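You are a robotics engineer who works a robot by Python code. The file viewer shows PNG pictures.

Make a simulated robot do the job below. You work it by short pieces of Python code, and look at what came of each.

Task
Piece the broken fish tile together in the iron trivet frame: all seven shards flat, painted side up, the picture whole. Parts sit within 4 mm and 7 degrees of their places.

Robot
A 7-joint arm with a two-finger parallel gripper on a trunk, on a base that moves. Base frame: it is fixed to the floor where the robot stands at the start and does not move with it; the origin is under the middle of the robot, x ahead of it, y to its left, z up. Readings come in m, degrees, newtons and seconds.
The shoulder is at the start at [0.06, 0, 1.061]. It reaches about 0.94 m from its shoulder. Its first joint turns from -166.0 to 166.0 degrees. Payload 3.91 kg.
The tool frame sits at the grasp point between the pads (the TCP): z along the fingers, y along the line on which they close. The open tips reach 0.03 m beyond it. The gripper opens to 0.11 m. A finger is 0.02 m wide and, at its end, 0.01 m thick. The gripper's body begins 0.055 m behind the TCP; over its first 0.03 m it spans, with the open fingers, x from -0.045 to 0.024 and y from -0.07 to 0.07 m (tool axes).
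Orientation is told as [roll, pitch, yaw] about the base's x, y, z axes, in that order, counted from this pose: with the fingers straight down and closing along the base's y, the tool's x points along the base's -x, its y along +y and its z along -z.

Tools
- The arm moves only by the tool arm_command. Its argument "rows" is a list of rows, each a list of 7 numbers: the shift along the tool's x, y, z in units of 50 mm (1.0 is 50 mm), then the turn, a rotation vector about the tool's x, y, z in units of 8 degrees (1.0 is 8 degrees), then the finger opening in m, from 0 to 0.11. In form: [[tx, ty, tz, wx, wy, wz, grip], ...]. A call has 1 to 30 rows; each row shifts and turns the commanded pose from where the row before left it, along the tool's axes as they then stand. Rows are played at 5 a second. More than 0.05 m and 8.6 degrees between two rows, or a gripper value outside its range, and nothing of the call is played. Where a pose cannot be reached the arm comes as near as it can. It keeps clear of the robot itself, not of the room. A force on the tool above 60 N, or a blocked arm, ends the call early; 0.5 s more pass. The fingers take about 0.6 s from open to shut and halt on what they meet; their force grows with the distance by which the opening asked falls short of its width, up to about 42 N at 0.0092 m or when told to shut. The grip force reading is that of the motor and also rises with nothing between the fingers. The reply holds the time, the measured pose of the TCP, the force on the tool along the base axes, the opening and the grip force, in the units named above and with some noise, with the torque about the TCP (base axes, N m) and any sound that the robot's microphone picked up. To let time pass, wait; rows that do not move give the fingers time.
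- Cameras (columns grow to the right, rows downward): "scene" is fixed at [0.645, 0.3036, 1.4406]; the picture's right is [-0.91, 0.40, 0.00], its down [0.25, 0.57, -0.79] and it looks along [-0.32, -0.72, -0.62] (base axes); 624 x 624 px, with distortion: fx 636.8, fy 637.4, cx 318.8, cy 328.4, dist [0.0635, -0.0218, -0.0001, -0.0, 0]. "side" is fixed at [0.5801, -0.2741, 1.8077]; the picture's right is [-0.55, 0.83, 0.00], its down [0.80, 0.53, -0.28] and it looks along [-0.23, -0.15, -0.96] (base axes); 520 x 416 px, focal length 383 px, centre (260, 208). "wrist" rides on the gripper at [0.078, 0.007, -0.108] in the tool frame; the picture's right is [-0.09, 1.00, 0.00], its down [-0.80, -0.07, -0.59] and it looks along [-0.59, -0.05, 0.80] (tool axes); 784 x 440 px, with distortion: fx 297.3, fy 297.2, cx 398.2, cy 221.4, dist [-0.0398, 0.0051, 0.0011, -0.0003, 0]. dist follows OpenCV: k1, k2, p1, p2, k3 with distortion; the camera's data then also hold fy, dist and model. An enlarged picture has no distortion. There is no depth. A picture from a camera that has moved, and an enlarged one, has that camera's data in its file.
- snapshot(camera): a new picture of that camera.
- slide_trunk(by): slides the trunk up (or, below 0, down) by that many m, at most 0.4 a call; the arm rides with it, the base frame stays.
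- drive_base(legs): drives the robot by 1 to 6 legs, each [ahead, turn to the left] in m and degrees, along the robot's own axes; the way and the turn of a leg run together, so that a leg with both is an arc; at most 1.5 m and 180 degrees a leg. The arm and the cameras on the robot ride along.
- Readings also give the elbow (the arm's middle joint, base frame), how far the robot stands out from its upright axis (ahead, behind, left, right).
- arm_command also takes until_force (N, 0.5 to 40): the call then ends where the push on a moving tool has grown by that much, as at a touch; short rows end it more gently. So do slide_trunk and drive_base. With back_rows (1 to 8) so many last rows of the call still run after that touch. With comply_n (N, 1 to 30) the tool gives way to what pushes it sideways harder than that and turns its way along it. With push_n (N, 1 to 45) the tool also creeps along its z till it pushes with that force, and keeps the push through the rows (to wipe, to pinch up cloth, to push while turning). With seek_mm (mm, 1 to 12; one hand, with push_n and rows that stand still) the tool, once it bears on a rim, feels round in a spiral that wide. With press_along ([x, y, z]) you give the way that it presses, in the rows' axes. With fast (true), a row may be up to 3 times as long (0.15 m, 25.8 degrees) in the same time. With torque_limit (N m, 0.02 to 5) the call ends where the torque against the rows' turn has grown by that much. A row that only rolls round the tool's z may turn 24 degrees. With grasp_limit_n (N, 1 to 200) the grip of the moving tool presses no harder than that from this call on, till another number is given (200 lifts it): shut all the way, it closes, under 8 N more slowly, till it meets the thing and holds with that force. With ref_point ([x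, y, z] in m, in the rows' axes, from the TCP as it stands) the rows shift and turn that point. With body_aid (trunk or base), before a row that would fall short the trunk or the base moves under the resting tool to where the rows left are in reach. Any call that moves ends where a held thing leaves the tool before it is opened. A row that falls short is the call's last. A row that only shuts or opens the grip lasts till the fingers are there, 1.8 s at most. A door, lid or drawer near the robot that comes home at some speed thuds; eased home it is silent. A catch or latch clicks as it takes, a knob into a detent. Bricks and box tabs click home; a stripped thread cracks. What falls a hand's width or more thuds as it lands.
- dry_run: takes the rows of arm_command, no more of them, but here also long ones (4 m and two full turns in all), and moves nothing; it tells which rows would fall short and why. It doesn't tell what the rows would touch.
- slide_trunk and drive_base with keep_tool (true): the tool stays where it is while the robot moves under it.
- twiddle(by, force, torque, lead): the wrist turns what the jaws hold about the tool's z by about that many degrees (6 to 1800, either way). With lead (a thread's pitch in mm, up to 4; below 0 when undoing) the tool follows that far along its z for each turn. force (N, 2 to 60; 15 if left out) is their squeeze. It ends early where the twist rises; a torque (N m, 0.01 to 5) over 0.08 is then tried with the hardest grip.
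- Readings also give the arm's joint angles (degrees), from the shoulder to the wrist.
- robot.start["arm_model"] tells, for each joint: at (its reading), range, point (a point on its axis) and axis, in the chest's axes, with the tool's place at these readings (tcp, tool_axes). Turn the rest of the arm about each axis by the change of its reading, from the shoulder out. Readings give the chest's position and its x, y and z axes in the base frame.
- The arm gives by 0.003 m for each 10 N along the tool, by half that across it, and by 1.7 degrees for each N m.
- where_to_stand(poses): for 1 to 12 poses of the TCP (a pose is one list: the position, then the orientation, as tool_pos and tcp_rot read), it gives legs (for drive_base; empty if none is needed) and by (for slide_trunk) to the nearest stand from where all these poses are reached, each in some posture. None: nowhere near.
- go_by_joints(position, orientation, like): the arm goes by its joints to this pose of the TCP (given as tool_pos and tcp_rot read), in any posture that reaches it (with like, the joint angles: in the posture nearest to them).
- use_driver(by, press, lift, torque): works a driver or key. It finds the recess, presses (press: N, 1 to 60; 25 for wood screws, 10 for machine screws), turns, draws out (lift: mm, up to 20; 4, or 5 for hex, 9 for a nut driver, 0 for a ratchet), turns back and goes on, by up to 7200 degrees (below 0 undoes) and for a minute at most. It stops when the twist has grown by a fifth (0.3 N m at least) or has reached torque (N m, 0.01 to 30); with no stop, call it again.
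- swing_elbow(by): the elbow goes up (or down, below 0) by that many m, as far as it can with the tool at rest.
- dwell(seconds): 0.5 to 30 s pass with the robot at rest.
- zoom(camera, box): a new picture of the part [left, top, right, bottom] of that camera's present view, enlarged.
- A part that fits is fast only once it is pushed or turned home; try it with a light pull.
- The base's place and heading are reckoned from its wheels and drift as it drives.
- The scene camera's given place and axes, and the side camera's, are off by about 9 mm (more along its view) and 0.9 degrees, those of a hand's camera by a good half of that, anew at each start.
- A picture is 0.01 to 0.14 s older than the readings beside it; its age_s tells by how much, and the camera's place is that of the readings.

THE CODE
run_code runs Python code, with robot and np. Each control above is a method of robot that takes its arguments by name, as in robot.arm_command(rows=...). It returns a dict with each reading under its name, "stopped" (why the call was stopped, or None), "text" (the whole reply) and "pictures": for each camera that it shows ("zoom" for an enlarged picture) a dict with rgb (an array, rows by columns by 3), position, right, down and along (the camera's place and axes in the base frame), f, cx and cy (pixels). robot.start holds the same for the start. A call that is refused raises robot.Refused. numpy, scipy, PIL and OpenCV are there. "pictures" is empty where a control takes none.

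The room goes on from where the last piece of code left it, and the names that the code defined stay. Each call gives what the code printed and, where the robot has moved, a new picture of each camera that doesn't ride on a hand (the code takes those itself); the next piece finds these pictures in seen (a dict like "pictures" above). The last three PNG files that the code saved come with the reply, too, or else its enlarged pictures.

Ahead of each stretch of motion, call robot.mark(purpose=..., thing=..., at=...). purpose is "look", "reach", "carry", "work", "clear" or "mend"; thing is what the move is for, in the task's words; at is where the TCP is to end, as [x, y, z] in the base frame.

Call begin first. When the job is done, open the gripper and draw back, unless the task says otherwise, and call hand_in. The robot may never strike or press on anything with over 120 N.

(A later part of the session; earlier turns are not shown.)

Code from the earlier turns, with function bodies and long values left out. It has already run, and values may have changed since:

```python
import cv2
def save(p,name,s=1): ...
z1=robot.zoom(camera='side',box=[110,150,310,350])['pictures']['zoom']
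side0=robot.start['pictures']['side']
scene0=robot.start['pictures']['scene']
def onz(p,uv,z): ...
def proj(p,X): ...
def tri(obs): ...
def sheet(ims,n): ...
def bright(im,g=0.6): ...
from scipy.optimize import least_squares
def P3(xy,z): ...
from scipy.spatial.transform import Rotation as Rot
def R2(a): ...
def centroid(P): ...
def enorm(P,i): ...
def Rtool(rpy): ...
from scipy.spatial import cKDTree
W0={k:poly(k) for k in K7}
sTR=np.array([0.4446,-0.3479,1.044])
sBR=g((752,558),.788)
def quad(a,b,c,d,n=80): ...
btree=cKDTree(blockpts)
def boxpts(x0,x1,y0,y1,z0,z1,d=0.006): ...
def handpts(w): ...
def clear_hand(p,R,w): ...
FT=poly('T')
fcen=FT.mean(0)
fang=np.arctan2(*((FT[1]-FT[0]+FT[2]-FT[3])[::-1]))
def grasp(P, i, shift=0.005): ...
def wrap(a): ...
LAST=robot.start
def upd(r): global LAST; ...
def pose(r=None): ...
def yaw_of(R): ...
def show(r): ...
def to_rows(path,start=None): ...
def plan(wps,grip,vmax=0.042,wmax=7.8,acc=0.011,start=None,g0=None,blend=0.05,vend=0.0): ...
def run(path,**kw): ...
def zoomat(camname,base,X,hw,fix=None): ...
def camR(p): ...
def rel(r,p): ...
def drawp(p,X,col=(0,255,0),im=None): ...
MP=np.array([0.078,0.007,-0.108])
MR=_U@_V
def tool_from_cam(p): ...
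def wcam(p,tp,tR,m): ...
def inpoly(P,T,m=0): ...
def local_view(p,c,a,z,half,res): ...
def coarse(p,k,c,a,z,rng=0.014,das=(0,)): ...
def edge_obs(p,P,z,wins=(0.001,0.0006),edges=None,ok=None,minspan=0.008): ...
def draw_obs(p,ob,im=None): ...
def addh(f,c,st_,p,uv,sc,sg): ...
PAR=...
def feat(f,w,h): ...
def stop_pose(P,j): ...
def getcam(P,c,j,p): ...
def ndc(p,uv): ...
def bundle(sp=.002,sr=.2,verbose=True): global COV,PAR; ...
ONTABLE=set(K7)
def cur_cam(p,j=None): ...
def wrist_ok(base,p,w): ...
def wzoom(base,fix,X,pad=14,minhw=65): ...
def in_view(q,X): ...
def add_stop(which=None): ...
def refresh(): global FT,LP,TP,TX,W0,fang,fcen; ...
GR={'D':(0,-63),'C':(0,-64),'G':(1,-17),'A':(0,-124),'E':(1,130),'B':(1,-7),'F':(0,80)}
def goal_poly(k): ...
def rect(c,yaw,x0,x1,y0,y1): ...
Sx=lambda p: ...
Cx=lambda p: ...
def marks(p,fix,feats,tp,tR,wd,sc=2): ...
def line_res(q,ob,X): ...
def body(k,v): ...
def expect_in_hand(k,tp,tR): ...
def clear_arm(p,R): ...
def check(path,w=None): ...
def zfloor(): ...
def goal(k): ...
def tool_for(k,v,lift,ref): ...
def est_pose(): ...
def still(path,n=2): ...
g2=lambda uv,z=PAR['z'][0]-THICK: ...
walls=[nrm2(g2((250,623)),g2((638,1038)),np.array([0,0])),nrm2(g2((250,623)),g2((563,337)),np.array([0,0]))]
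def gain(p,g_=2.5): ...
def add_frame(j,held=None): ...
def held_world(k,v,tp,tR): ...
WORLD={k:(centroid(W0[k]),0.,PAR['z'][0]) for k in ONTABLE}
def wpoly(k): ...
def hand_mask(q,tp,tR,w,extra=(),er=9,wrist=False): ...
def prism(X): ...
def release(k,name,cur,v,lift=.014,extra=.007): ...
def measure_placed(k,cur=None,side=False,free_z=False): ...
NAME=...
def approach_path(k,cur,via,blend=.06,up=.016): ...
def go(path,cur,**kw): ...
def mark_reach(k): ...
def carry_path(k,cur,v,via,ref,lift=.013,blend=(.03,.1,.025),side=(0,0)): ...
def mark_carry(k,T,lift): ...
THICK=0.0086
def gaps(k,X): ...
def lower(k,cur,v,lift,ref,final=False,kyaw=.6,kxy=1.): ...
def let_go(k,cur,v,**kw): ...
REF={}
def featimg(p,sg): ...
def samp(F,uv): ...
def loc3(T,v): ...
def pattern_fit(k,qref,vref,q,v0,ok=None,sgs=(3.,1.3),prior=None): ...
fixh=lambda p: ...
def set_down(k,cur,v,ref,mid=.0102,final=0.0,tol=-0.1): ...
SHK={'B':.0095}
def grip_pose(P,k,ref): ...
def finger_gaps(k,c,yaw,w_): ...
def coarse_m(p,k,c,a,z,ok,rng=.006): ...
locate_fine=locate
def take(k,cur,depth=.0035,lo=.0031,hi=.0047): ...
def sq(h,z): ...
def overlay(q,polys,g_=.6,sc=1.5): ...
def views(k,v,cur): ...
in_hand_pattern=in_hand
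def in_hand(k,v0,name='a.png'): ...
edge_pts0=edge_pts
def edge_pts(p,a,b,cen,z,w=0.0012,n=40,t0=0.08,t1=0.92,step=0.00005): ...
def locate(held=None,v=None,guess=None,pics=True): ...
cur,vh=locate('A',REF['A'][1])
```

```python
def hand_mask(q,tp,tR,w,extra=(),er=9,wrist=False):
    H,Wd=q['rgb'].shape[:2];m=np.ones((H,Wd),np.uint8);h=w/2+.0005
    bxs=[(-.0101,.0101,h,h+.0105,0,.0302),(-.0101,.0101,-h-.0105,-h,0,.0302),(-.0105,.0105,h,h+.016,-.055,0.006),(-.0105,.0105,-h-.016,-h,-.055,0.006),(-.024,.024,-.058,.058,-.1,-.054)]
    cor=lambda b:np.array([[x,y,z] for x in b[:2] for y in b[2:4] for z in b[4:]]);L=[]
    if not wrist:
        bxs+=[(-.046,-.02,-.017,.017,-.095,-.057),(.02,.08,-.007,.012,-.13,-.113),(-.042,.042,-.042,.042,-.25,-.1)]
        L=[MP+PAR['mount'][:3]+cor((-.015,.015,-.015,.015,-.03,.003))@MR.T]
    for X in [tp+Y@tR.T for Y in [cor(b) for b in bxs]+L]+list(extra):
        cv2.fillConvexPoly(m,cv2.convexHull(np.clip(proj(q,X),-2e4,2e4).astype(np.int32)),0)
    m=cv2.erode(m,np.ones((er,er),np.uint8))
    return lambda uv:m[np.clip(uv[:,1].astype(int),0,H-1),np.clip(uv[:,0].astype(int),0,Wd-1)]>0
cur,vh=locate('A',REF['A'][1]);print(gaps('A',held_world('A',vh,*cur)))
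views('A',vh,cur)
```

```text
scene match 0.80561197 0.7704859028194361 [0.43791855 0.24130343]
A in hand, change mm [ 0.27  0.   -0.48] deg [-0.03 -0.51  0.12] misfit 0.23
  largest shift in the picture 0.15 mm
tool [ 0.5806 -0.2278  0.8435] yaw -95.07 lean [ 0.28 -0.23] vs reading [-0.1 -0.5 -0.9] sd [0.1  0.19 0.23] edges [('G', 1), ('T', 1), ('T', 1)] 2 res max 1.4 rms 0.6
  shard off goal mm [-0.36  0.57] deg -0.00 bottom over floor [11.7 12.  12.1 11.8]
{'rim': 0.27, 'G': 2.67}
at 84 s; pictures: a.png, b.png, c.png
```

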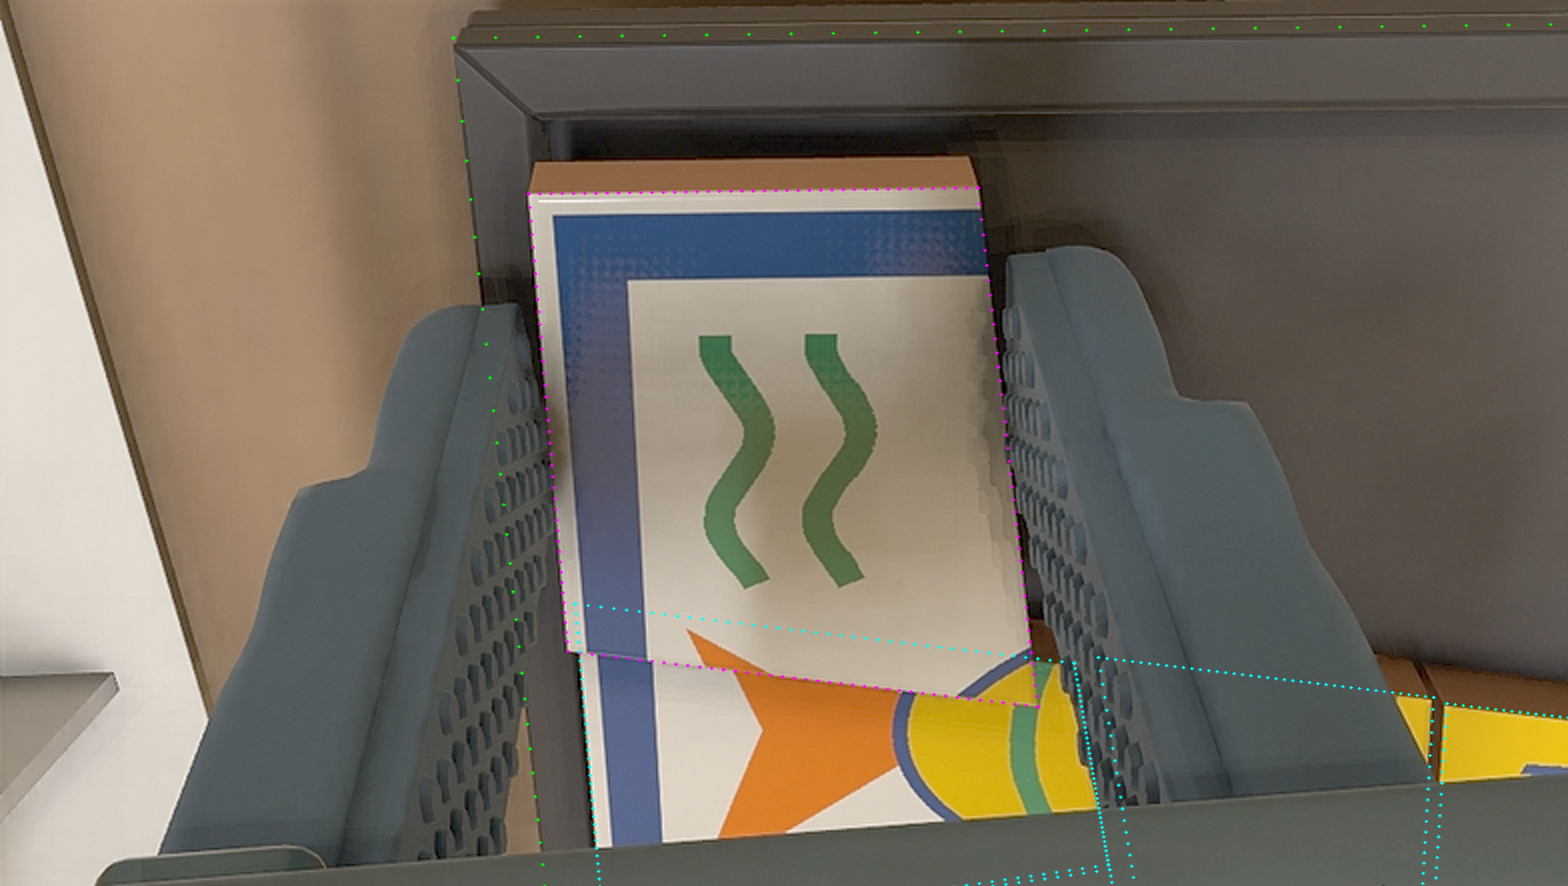

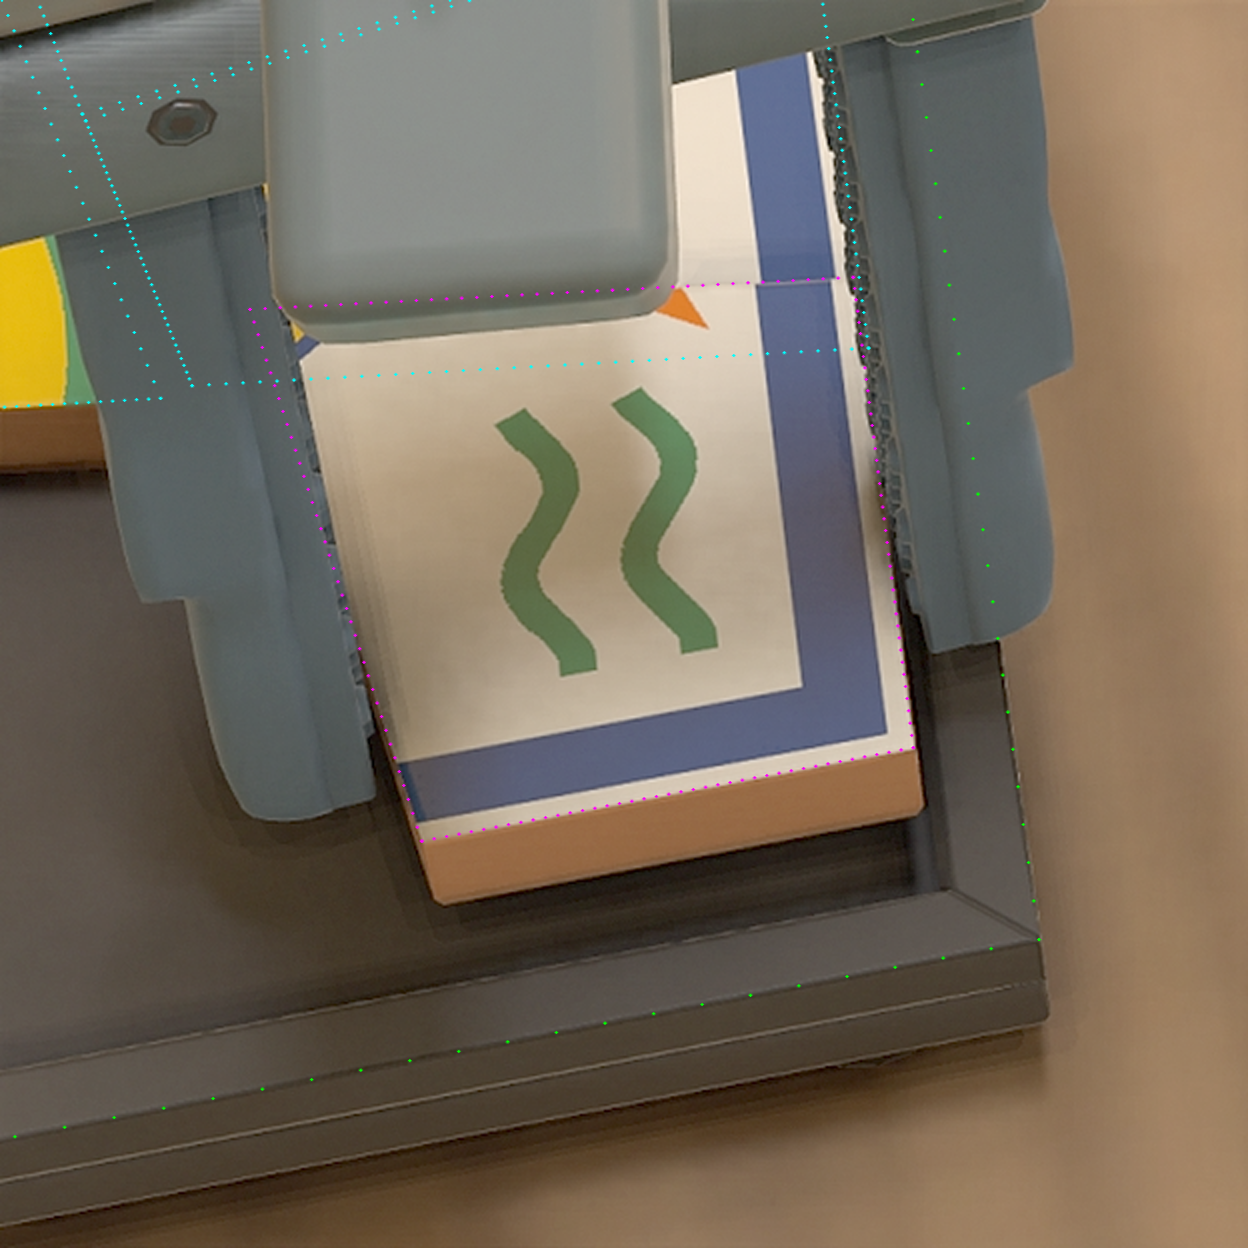

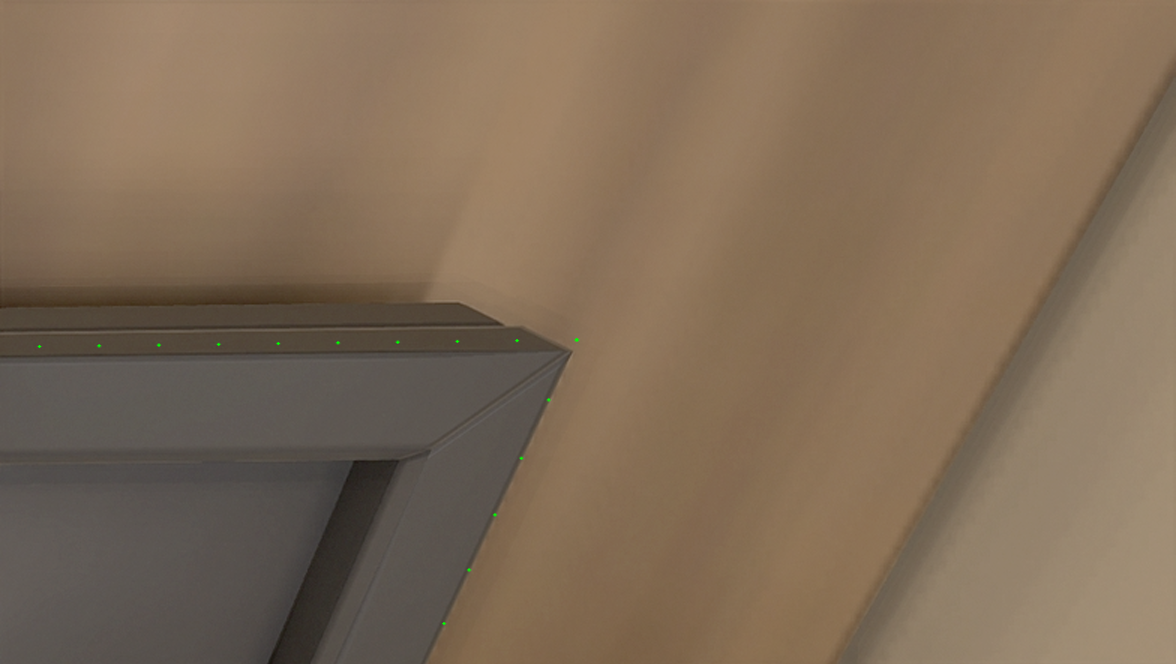

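```python
def locate_fine(held=None,v=None,guess=None,pics=True):
    e0=est_pose();tp,tR=guess or e0;base=robot.snapshot(camera='wrist')['pictures']['wrist'];w=LAST['gripper_width'];ims=[];Z={};near=set()
    fix=lambda p:wcam(p,tp,tR,PAR['mount'])
    if held: v,(ph,obh)=in_hand(held,v,None);ims.append(draw_obs(ph,obh))
    for k in WORLD:
        X=wpoly(k);Xs=np.vstack([X,(X+np.roll(X,1,0))/2]);vis=in_view(fix(base),Xs)
        if vis.sum()>=2: Z[k,None]=wzoom(base,fix,X)
    for i in range(4):
        X=wpoly('T');X=X[i]+np.linspace(0,1,40)[:,None]*(X[(i+1)%4]-X[i]);vis=in_view(fix(base),X);out=(fix(base)['position'][:2]-FT[i])@enorm(FT,i)
        if vis.sum()>=8 and (out<-.003 or (held and out>.03)):
            Z['T',i]=wzoom(base,fix,X[vis])
            if out>0: near.add(i)
    if held: ps=Cx(zoomat('scene',scene0,held_world(held,v,tp,tR),40,Cx))
    for it,wins in enumerate([(.0016,.0007) if guess is None else (.001,.0006),(.0009,.0005),(.0005,)]):
        OB=[];ex=[prism(held_world(held,v,tp,tR))] if held else []
        for (k,i),p in Z.items():
            if k=='T' and i in near and it==0: continue
            q=fix(p);X=wpoly(k);ex2=ex+([prism(wpoly(m)) for m in WORLD] if k=='T' else [])
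            ob=edge_obs(gain(q,4 if i in near else 2.5 if k=='T' else 1.3),X[:,:2],X[0,2],wins=wins if k=='T' or k in ONTABLE else (min(wins[0],.0011),wins[-1]),edges=None if i is None else [i],ok=hand_mask(q,tp,tR,w,ex2,er=15,wrist=True))
            if ob: OB.append((k,p,ob))
        obs_=[]
        if held:
            X=held_world(held,v,tp,tR);obs_=edge_obs(ps,X[:,:2],X[:,2].mean(),wins=wins,ok=hand_mask(ps,tp,tR,w,er=11))
        def un(x): return e0[0]+x[:3],Rot.from_rotvec(x[3:]).as_matrix()@e0[1]
        def f(x):
            a,b=un(x);r=[line_res(wcam(p,a,b,PAR['mount']),ob,wpoly(k))/(.00012 if k=='T' else .00007 if k in ONTABLE else .0001) for k,p,ob in OB]
            if obs_: r.append(line_res(ps,obs_,held_world(held,v,a,b))/.00012)
            return np.concatenate(r+[x/np.r_[.003,.003,.001,np.radians([.1,.1,.2])]])
        so=least_squares(f,np.r_[tp-e0[0],Rot.from_matrix(tR@e0[1].T).as_rotvec()],x_scale=.001,loss='soft_l1',f_scale=2);tp,tR=un(so.x)
    sd=np.sqrt(np.diag(np.linalg.inv(so.jac.T@so.jac)))
    print('tool',tp.round(4),'yaw %.2f'%yaw_of(tR),'lean',np.degrees(tR[:2,2]).round(2),'vs reading',(so.x[:3]*1000).round(1),'sd',(sd[:3]*1000).round(2),'edges',[(k,len(ob)) for k,p,ob in OB],len(obs_),'res max %.1f rms %.1f'%(abs(so.fun).max(),np.sqrt(np.mean(so.fun**2))))
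    if pics:
        ims+=[draw_obs(p,ob) for k,p,ob in OB]
        if held: im=draw_obs(ps,obs_);ims.append(cv2.copyMakeBorder(im,0,0,244,244,cv2.BORDER_CONSTANT))
        if ims: save(sheet([cv2.resize(bright(i_,.7),(588,330),interpolation=cv2.INTER_AREA) for i_ in ims],3),'a.png')
    if held:
        X=held_world(held,v,tp,tR);c,a=goal(held)
        print('  shard off goal mm',((centroid(X[:,:2])-c)*1000).round(2),'deg %.2f'%wrap(yaw_of(tR)+np.degrees(v[5]-a)),'bottom over floor',((X[:,2]-THICK-zfloor())*1000).round(1))
    return (tp,tR),v
cur,vh=locate('A',vh);print(gaps('A',held_world('A',vh,*cur)))
cur,vh,gp=lower('A',cur,vh,.0064,-95,kyaw=0,kxy=.7)
```

```text
scene match 0.8056451 0.7704859028194361 [0.43791855 0.24130343]
A in hand, change mm [ 0.27  0.01 -0.46] deg [-0.15 -0.52  0.13] misfit 0.23
  largest shift in the picture 0.16 mm
tool [ 0.5808 -0.2273  0.8439] yaw -95.03 lean [ 0.17 -0.16] vs reading [ 0.1 -0.  -0.5] sd [0.1  0.14 0.18] edges [('D', 1), ('G', 1), ('T', 1), ('T', 1), ('T', 1)] 2 res max 3.8 rms 1.2
  shard off goal mm [-0.22  1.13] deg 0.03 bottom over floor [12.1 12.3 12.5 12.3]
{'rim': 0.14, 'G': 3.27}
t 85.3 pos [0.5827, -0.2291, 0.8378] rot [0.2, -0.2, -94.9] F [-0.5, 0.0, 0.7] w 0.0416 ff 11.9 stop None
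  q [-82.9, 51.8, -6.8, 108.7, 14.9, 20.1, 86.2] elbow [0.4261, -0.2138, 1.3581] trunk [-0.597, 0.013]
scene match 0.8031008 0.7506898620275945 [0.19730147 0.67902292]
A in hand, change mm [ 0.34 -0.   -0.6 ] deg [-0.1  -0.61  0.13] misfit 0.23
  largest shift in the picture 0.18 mm
tool [ 0.5811 -0.2283  0.8382] yaw -95.16 lean [ 0.11 -0.27] vs reading [-0.3  1.3  0.1] sd [0.08 0.11 0.16] edges [('G', 1), ('T', 1), ('T', 1), ('T', 1)] 3 res max 2.7 rms 0.9
  shard off goal mm [0.12 0.07] deg -0.10 bottom over floor [6.3 6.7 6.9 6.5]
  gaps {'rim': 0.81, 'G': 2.31}
at 85 s; pictures: scene, side, a.png
```

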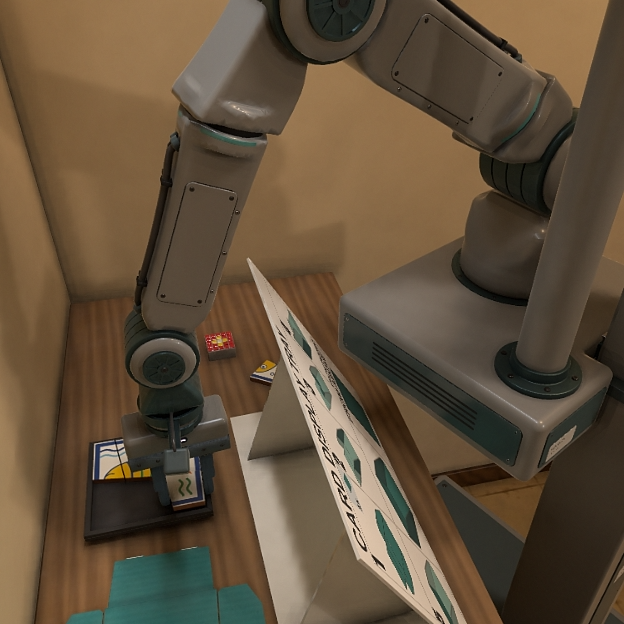

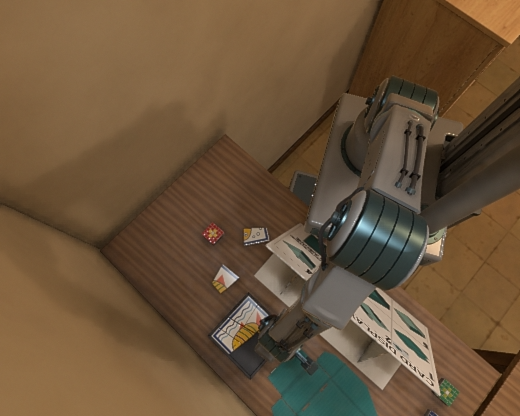

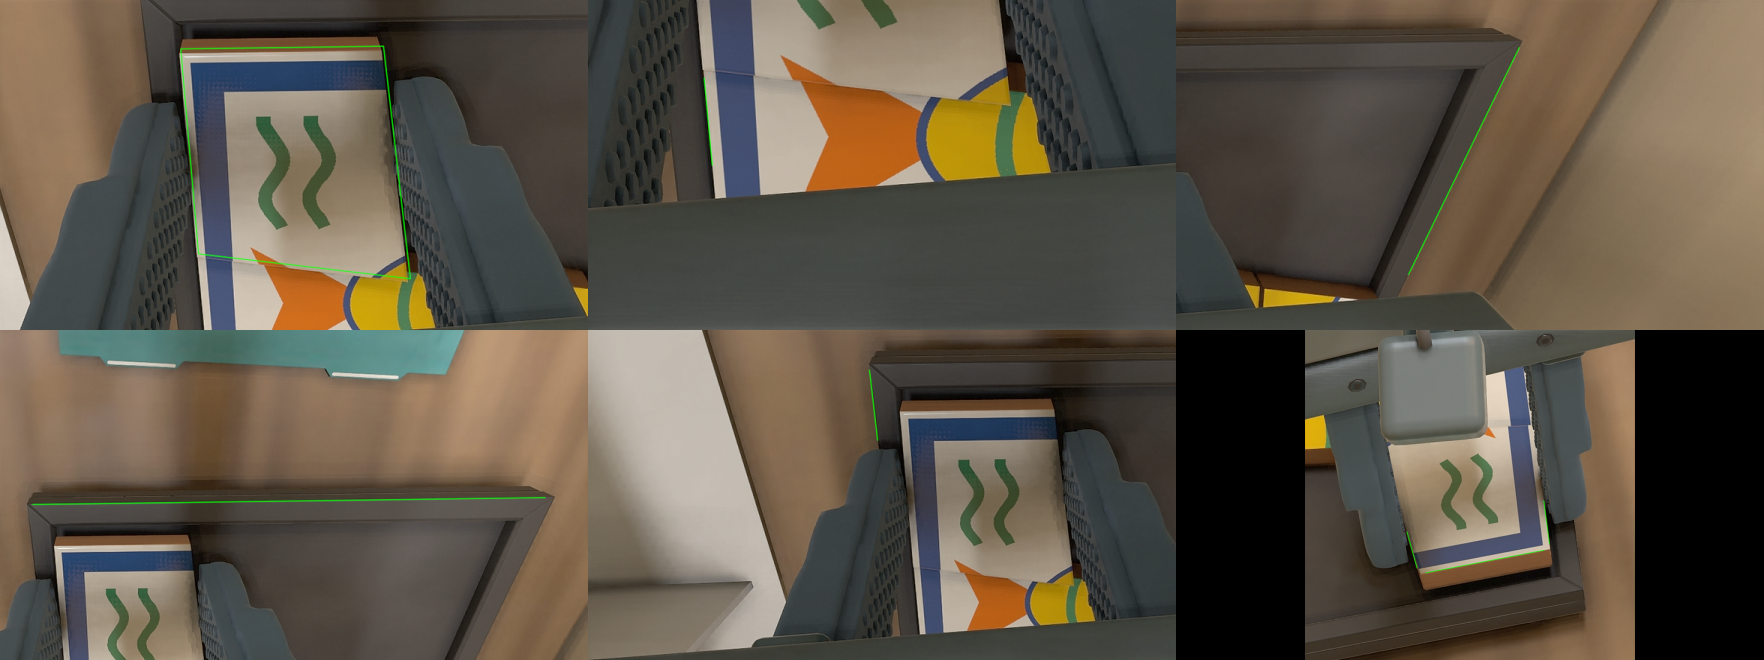

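```python
cur,vh,gp=lower('A',cur,vh,0.0001,-95,final=True,kyaw=0,kxy=.7)
```

```text
t 86.5 pos [0.5834, -0.23, 0.8301] rot [0.3, -0.2, -94.9] F [0.7, 0.4, 1.4] w 0.0416 ff 11.1 stop None
  q [-82.6, 52.7, -6.5, 108.3, 15.0, 19.5, 86.0] elbow [0.4268, -0.2161, 1.3503] trunk [-0.597, 0.013]
scene match 0.8127106 0.7272945410917816 [-0.19701781 -0.67910528]
A in hand, change mm [ 0.33  0.   -0.58] deg [-0.12 -0.61  0.14] misfit 0.23
  largest shift in the picture 0.19 mm
tool [ 0.5815 -0.2289  0.8317] yaw -95.16 lean [ 0.18 -0.23] vs reading [-0.6  0.2  0.8] sd [0.08 0.12 0.16] edges [('G', 2), ('T', 1), ('T', 1), ('T', 1)] 3 res max 2.5 rms 0.8
  shard off goal mm [ 0.54 -0.55] deg -0.09 bottom over floor [-0.1  0.2  0.3  0. ]
  gaps {'rim': 1.34, 'G': 1.87}
at 87 s; pictures: scene, side, a.png
```

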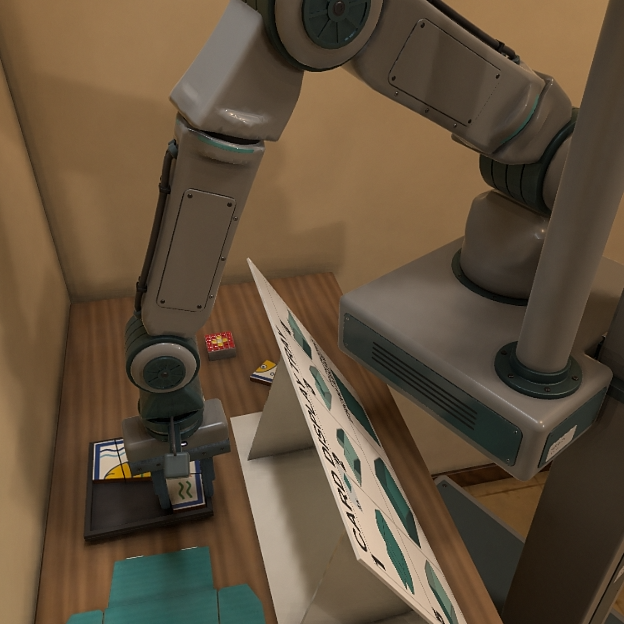

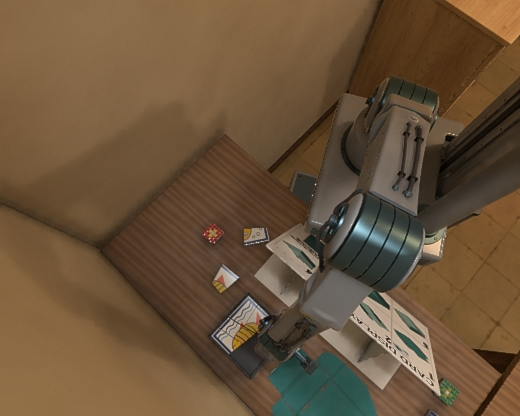

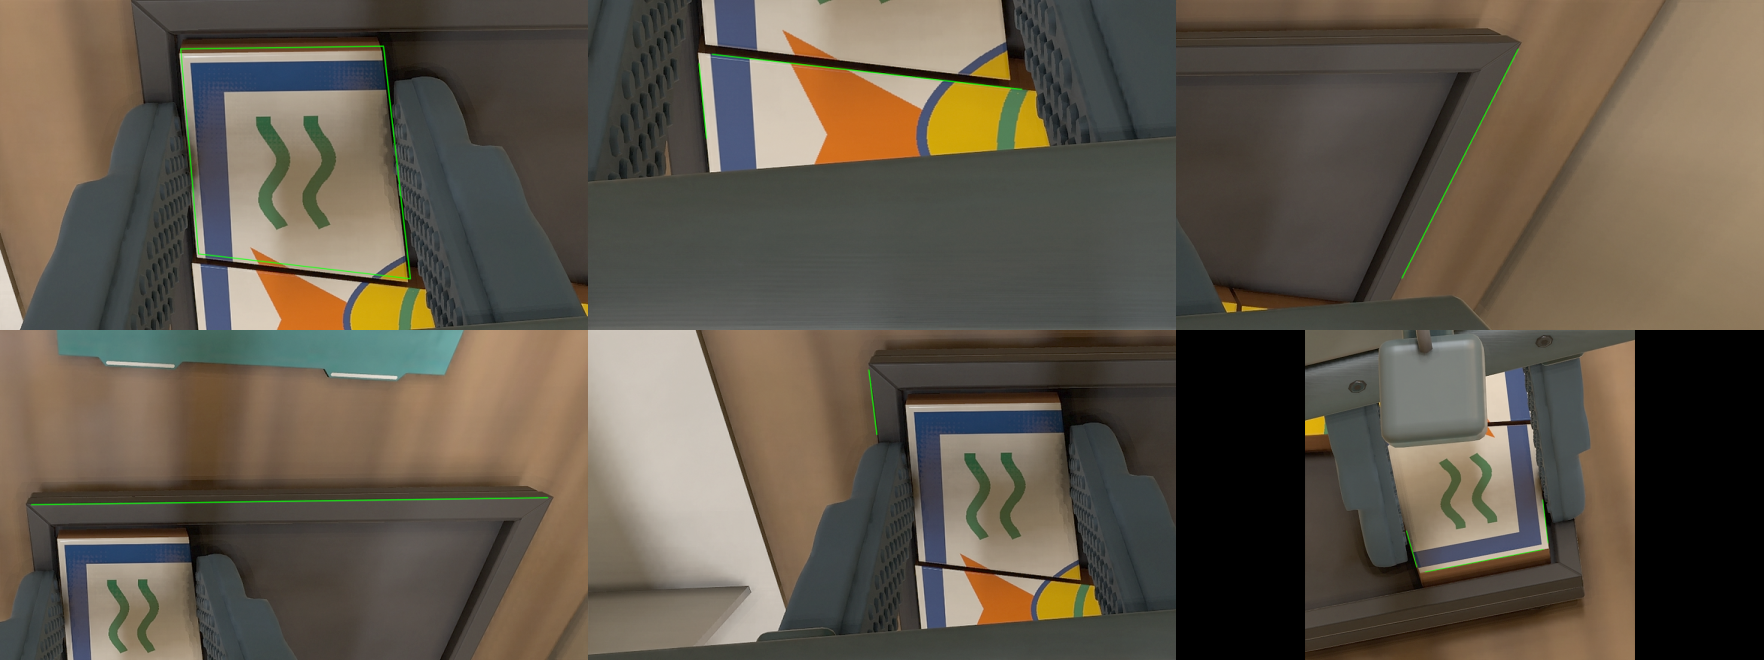

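```python
g_=release('A',NAME['A'],cur,vh);measure_placed('A',None);cur,_=locate(pics=False);print(gaps('A',wpoly('A')))
zc=zoomat('scene',scene0,sTR,20,Cx)
im1=cv2.resize(z1['rgb'][130:290,340:500],None,fx=4,fy=4,interpolation=cv2.INTER_CUBIC)
save(np.hstack([cv2.resize(zc['rgb'],(640,640)),im1]),'c.png')
print(proj(Cx(zc),sTR)*640/624,(proj(Sx(z1),[sTR,sBR])-[340,130])*4)
```

```text
t 87.9 pos [0.5819, -0.2277, 0.8449] rot [0.2, -0.2, -94.9] F [-0.5, 0.6, 1.3] w 0.0483 ff 0.0 stop None
  q [-83.1, 50.9, -7.0, 109.0, 14.9, 20.8, 86.2] elbow [0.4193, -0.2114, 1.3632] trunk [-0.597, 0.013]
A lies off goal mm [ 0.59 -0.66] deg -0.03 top over floor 8.62 tilt [0.   0.03] [4] res 0.9
tool [ 0.581  -0.2285  0.845 ] yaw -95.14 lean [ 0.23 -0.25] vs reading [-1.4  0.7 -0.2] sd [0.08 0.1  0.14] edges [('D', 1), ('G', 3), ('A', 4), ('T', 1), ('T', 1)] 0 res max 1.1 rms 0.4
{'rim': 1.43, 'G': 1.82}
[[319.18402195 320.43854899]] [[150.69908953 259.63573878]
 [443.140522    82.69437163]]
at 88 s; pictures: scene, side, c.png
```

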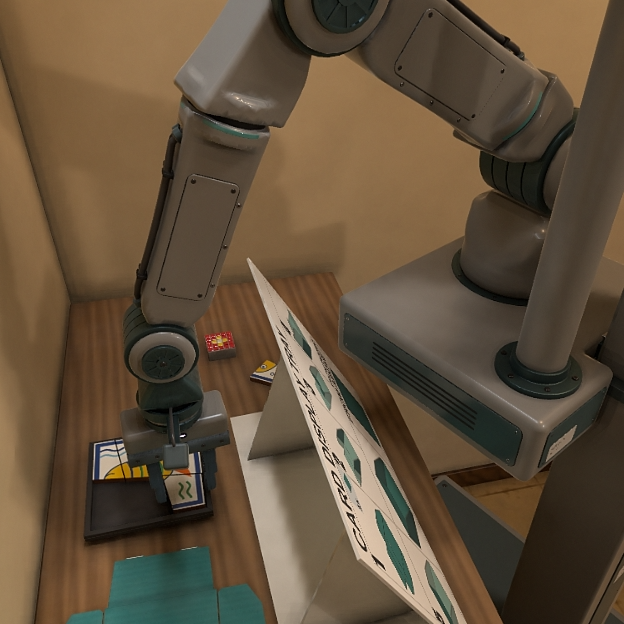

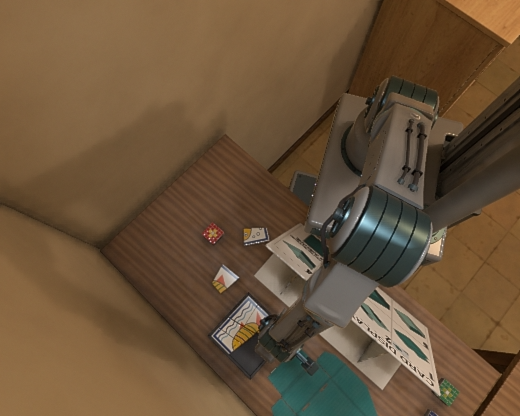

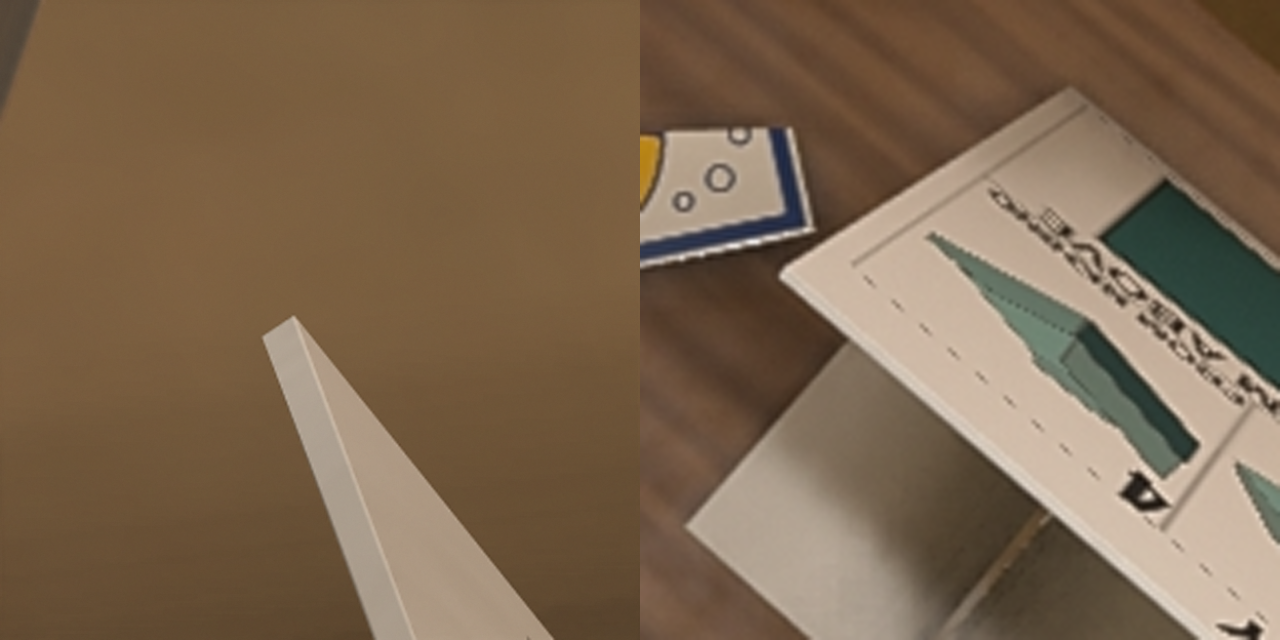

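```python
a_=tri([(Cx(zc),np.array([294,316])*624/640),(Sx(z1),np.array([143,267])/4+[340,130])]);b_=tri([(Cx(zc),np.array([262,337])*624/640),(Sx(z1),np.array([139,275])/4+[340,130])]);print(a_,b_)
sTR=a_[0];sBR=onz(Sx(z1),np.array([428,88])/4+[340,130],PAR['z'][0]-THICK+.006)[0];print(sBR)
sTL=sTR+(np.array([0.5042,0.0646,1.046])-[0.4446,-0.3479,1.046]);sBL=sBR+sTL-sTR;th=b_[0]-a_[0]
gf=tri([(Cx(scene0),np.array([496,919])/2),(Sx(side0),np.array([703,735])/2.5)])[0];gt=sTR+(sTL-sTR)*.2;gb=sBR+(sBL-sBR)*.2;gt=gb+(gt-gb)*.9
Pn=quad(sTR,sTL,sBL,sBR,130);standpts=np.vstack([Pn,Pn+th,quad(gt,gt,gf,gb,60),quad(gt,gt,gf,gb,60)+(sTL-sTR)*.6]);tree=cKDTree(standpts)
def clear_hand(p,R,w):
    H=p+handpts(w)@R.T
    L=np.linspace(.1,.25,31);ax=p-L[:,None]*R[:,2];rad=np.where(L<.133,.037,np.where(L<.17,.044,.056))
    st_=min(tree.query(H)[0].min(),(tree.query(ax)[0]-rad).min())
    wl=min(min((H[:,:2]@n-o).min(),(ax[:,:2]@n-o-np.minimum(rad,.05)).min()) for n,o in walls)
    return st_,wl,btree.query(H)[0].min()
SHK['E']=.008
cE,yE,wE=grip_pose(W0['E'],'E',130);print(cE,yE,wE)
for dz in (0,.016,.03,.05): print(dz,np.round(clear_hand(np.r_[cE,.8156+dz],Rtool([0,0,yE]),wE+.016),3))
pa=plan([[.586,-.235,.868,-88],[.615,-.33,.875,-25],[.575,-.44,.875,45],[.43,-.46,.868,yE]],wE+.016,start=cur,g0=LAST['gripper_width'],blend=[.02,.08,.08],wmax=8.5,acc=.016);check(pa)
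pb=still(plan([[cE[0]+.006,cE[1]-.016,.848,yE],[*cE,.8345,yE]],wE+.016,start=pa[-1][:2],vmax=.02,acc=.007,blend=[.02]),1);check(pb)
print(robot.dry_run(rows=to_rows(pa,cur))['text'])
```

```text
(array([ 0.44685518, -0.34835321,  1.04457474]), [np.float64(0.0003960402836135013), np.float64(0.00039604028361342805)]) (array([ 0.44918297, -0.34827449,  1.0433931 ]), [np.float64(4.561717051106496e-05), np.float64(4.561717051080854e-05)])
[ 0.30005196 -0.32659452  0.78672432]
[ 0.39133551 -0.40312881] 129.6911875520646 0.04159005278743873
0 [0.007 0.191 0.078]
0.016 [0.009 0.191 0.079]
0.03 [0.012 0.191 0.08 ]
0.05 [0.013 0.191 0.085]
29 rows; least clearance stand/wall/block/forearm mm [44. 70. 34. 51.] at rows [12  9 25  0]
8 rows; least clearance stand/wall/block/forearm mm [ 10. 144.  39.  18.] at rows [6 0 0 6]
every row is in reach
at 88 s; pictures: scene, side
```

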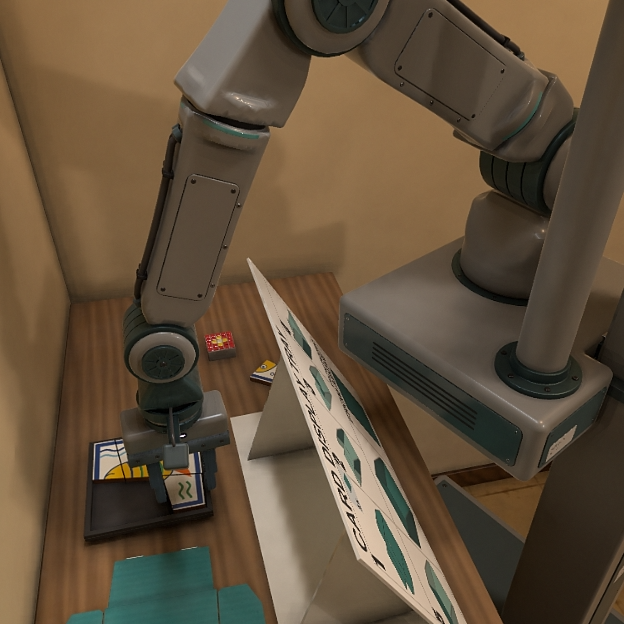

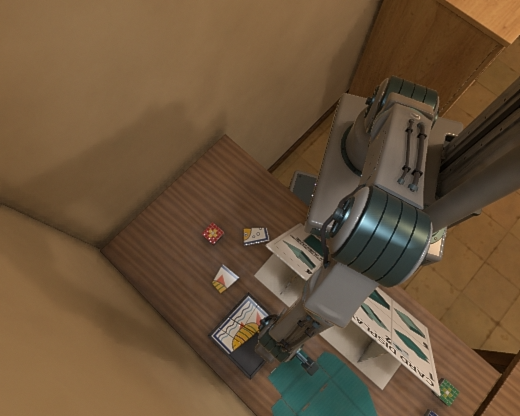

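```python
SHK['E']=.003
cE,yE,wE=grip_pose(W0['E'],'E',130);print(cE,yE,wE,np.round(clear_hand(np.r_[cE,.8156],Rtool([0,0,yE]),wE+.016),3))
pa=plan([[.586,-.235,.868,-88],[.615,-.33,.875,-25],[.575,-.44,.875,45],[.415,-.445,.864,yE]],wE+.016,start=cur,g0=LAST['gripper_width'],blend=[.02,.08,.08],wmax=8.5,acc=.016);check(pa)
mark_reach('E');r=go(pa,cur)
cur,_=locate()
hd2=zoomat('scene',scene0,cur[0]+[0,0,.12],110,Cx);save(bright(hd2['rgb'],.7),'c.png',1.5)
```

```text
[ 0.39452876 -0.4069763 ] 129.6911875520646 0.042487098062940695 [0.01  0.188 0.073]
29 rows; least clearance stand/wall/block/forearm mm [40. 70. 37. 44.] at rows [25  9 24 25]
t 94.3 pos [0.4164, -0.445, 0.865] rot [-0.1, -0.2, 129.7] F [-0.5, -0.9, -0.2] w 0.0588 ff 0.1 stop None
  q [-16.2, 46.5, 29.6, 131.6, -74.7, 21.6, -92.0] elbow [0.2844, -0.5027, 1.3894] trunk [-0.597, 0.013]
tool [ 0.4154 -0.4441  0.8641] yaw 129.61 lean [0.04 0.14] vs reading [-0.4  0.1 -0.5] sd [0.07 0.06 0.08] edges [('E', 4), ('F', 4), ('C', 4), ('G', 4), ('B', 3), ('A', 4), ('T', 1)] 0 res max 1.0 rms 0.4
at 94 s; pictures: scene, side, a.png, c.png
```

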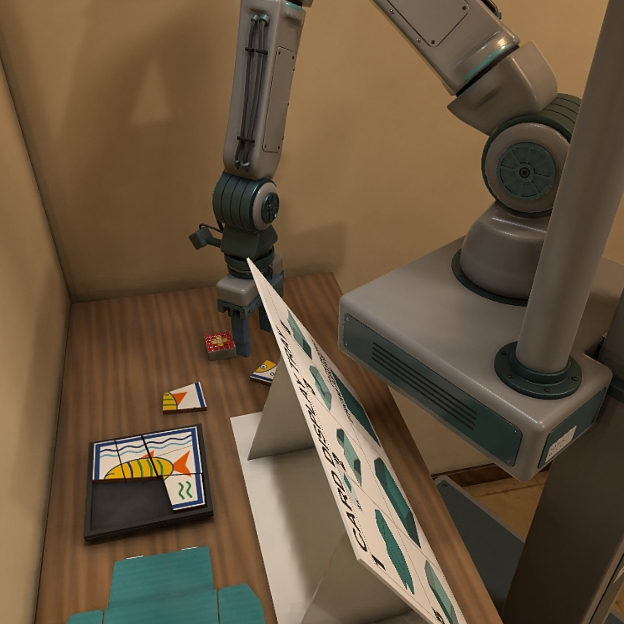

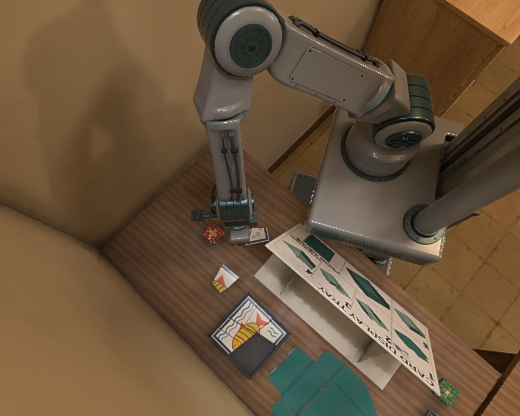

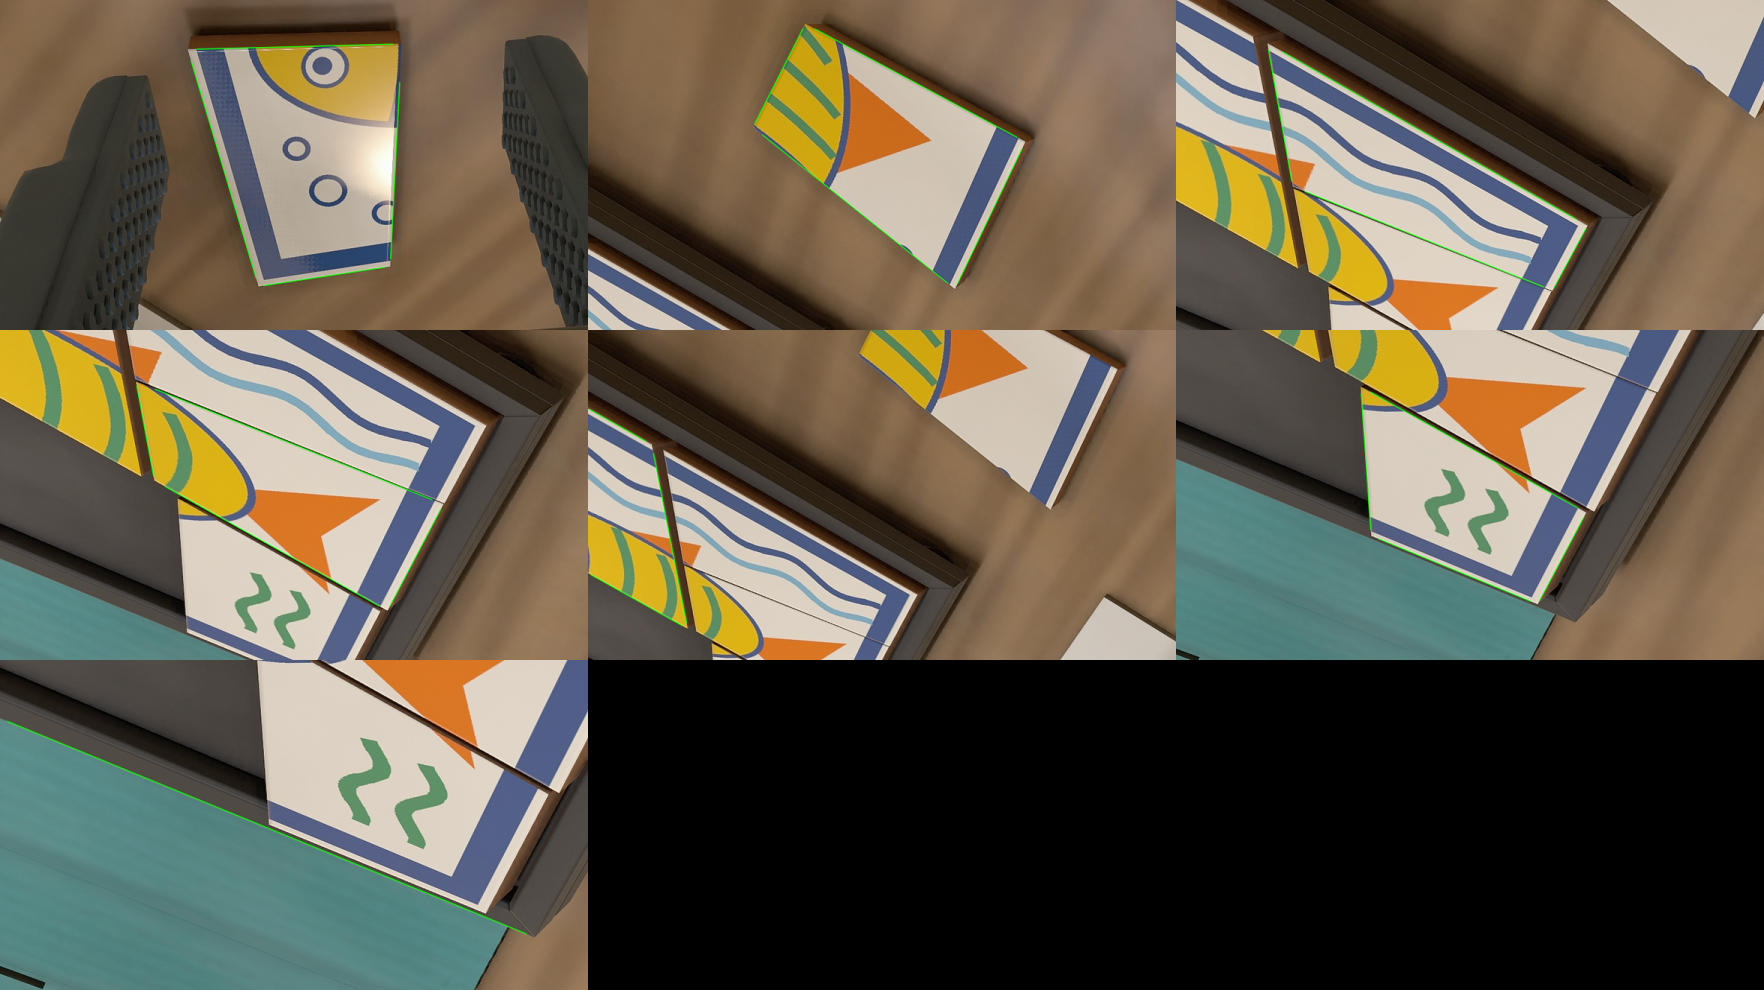

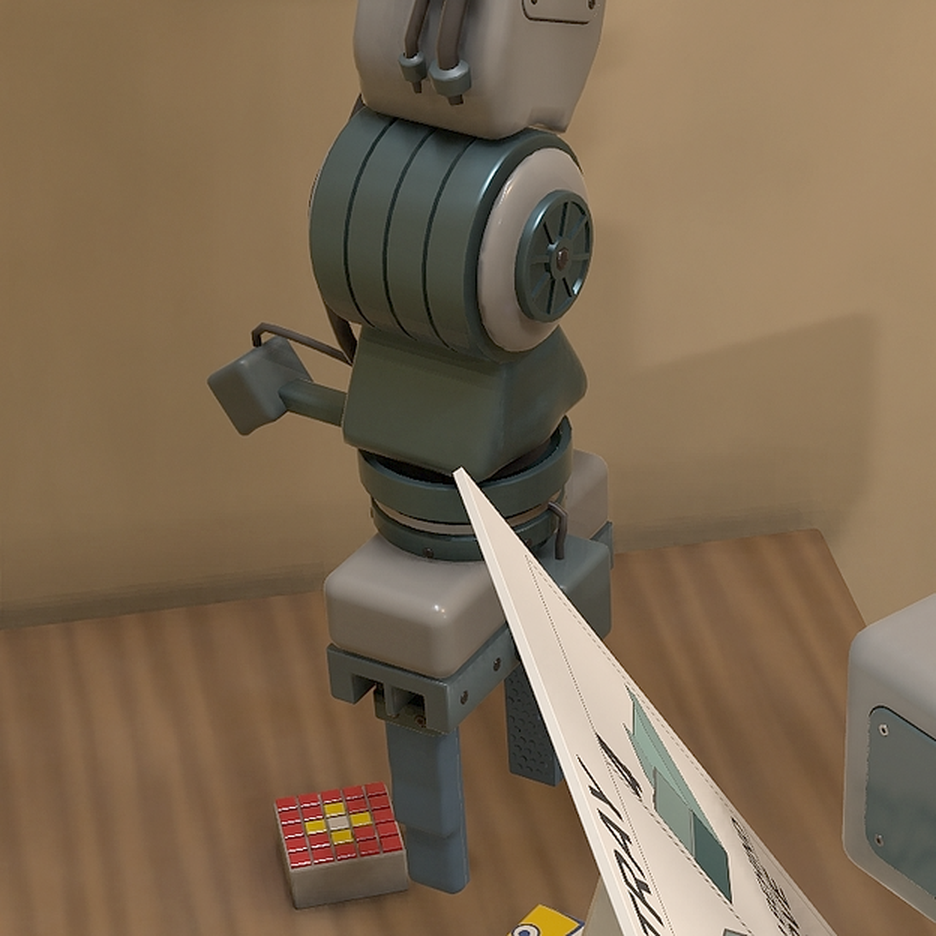

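```python
def take(k,cur,via=[],depth=.0035,lo=.0031,hi=.0047,vmax=.009,acc=.004):
    c,yaw,w_=grip_pose(W0[k],k,GR[k][1]);mark_reach(k);zg=PAR['z'][0]+.03-depth
    path=still(plan(via+[[*c,zg,yaw]],w_+.012,vmax=vmax,acc=acc,start=cur,g0=LAST['gripper_width'],blend=.012),1);check(path)
    r=go(path,cur)
    if r['stopped']: raise RuntimeError(r['stopped'])
    cur,_=locate(pics=False);dz=zg-cur[0][2];print('  depth before closing %.2f'%((depth+dz)*1000),'side error',((cur[0][:2]-c)*1000).round(1))
    if abs(dz)>.003: raise RuntimeError('look first')
    if not lo<depth+dz<hi:
        p2=cur[0]+[0,0,dz*(1 if dz<0 else .6)];path=[(p2,cur[1],w_+.012),(p2,cur[1],0.0)]
    else: path=[(*cur,0.0)]
    go(path,cur,grasp_limit_n=14);print('  width expected %.4f'%w_)
    WORLD.pop(k);ONTABLE.discard(k);v,_=in_hand(k,expect_in_hand(k,*path[-1][:2]),'b.png')
    tp=path[-1][0].copy();tp[2]=PAR['z'][0]-v[2];return (tp,path[-1][1]),v
for m in 'DCGBA': measure_placed(m,None,side=True)
cur,vh=take('E',cur,via=[[*cE,.834,yE]],vmax=.014,acc=.004)
```

```text
D lies off goal mm [ 0.35 -0.42] deg 0.25 top over floor 8.50 tilt [-0.06 -0.02] [4, 4] res 1.0
C lies off goal mm [-0.58 -0.19] deg -0.08 top over floor 8.42 tilt [-0.06  0.01] [4, 4] res 1.2
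G lies off goal mm [-0.67 -0.9 ] deg 0.21 top over floor 8.45 tilt [ 0.04 -0.01] [4, 4] res 2.6
B lies off goal mm [ 0.4  -0.13] deg 0.21 top over floor 8.47 tilt [-0.04  0.01] [4, 4] res 0.6
A lies off goal mm [ 0.53 -0.73] deg 0.01 top over floor 8.54 tilt [0.   0.01] [4, 4] res 0.9
10 rows; least clearance stand/wall/block/forearm mm [ 10. 156.  48.  15.] at rows [8 0 0 8]
t 96.4 pos [0.3962, -0.4078, 0.8152] rot [0.3, 0.0, 129.8] F [-0.2, -0.7, 0.1] w 0.055 ff 0.0 stop None
  q [-23.4, 53.0, 24.2, 135.0, -105.3, 20.1, -58.5] elbow [0.325, -0.5018, 1.3519] trunk [-0.597, 0.013]
tool [ 0.3954 -0.4088  0.8163] yaw 129.61 lean [-0.09 -0.41] vs reading [-0.1  0.3 -0.2] sd [0.08 0.08 0.12] edges [('E', 4), ('F', 2), ('C', 3), ('G', 2), ('A', 3)] 0 res max 5.3 rms 1.5
  depth before closing 3.06 side error [ 0.9 -1.8]
t 97.9 pos [0.396, -0.408, 0.815] rot [0.4, 0.1, 129.8] F [0.1, 0.7, 0.5] w 0.0418 ff 12.1 stop None
  q [-23.4, 53.1, 24.2, 135.0, -105.4, 20.3, -58.4] elbow [0.3276, -0.4993, 1.3512] trunk [-0.597, 0.013]
  width expected 0.0425
E match 0.70 [(0, 52), (1, 27), (2, 60), (3, 36)] xy [-0.92 -0.79] depth 2.47 tilt [-0.4  -1.21] turn -129.72 res 7.2
at 98 s; pictures: scene, side, b.png
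```

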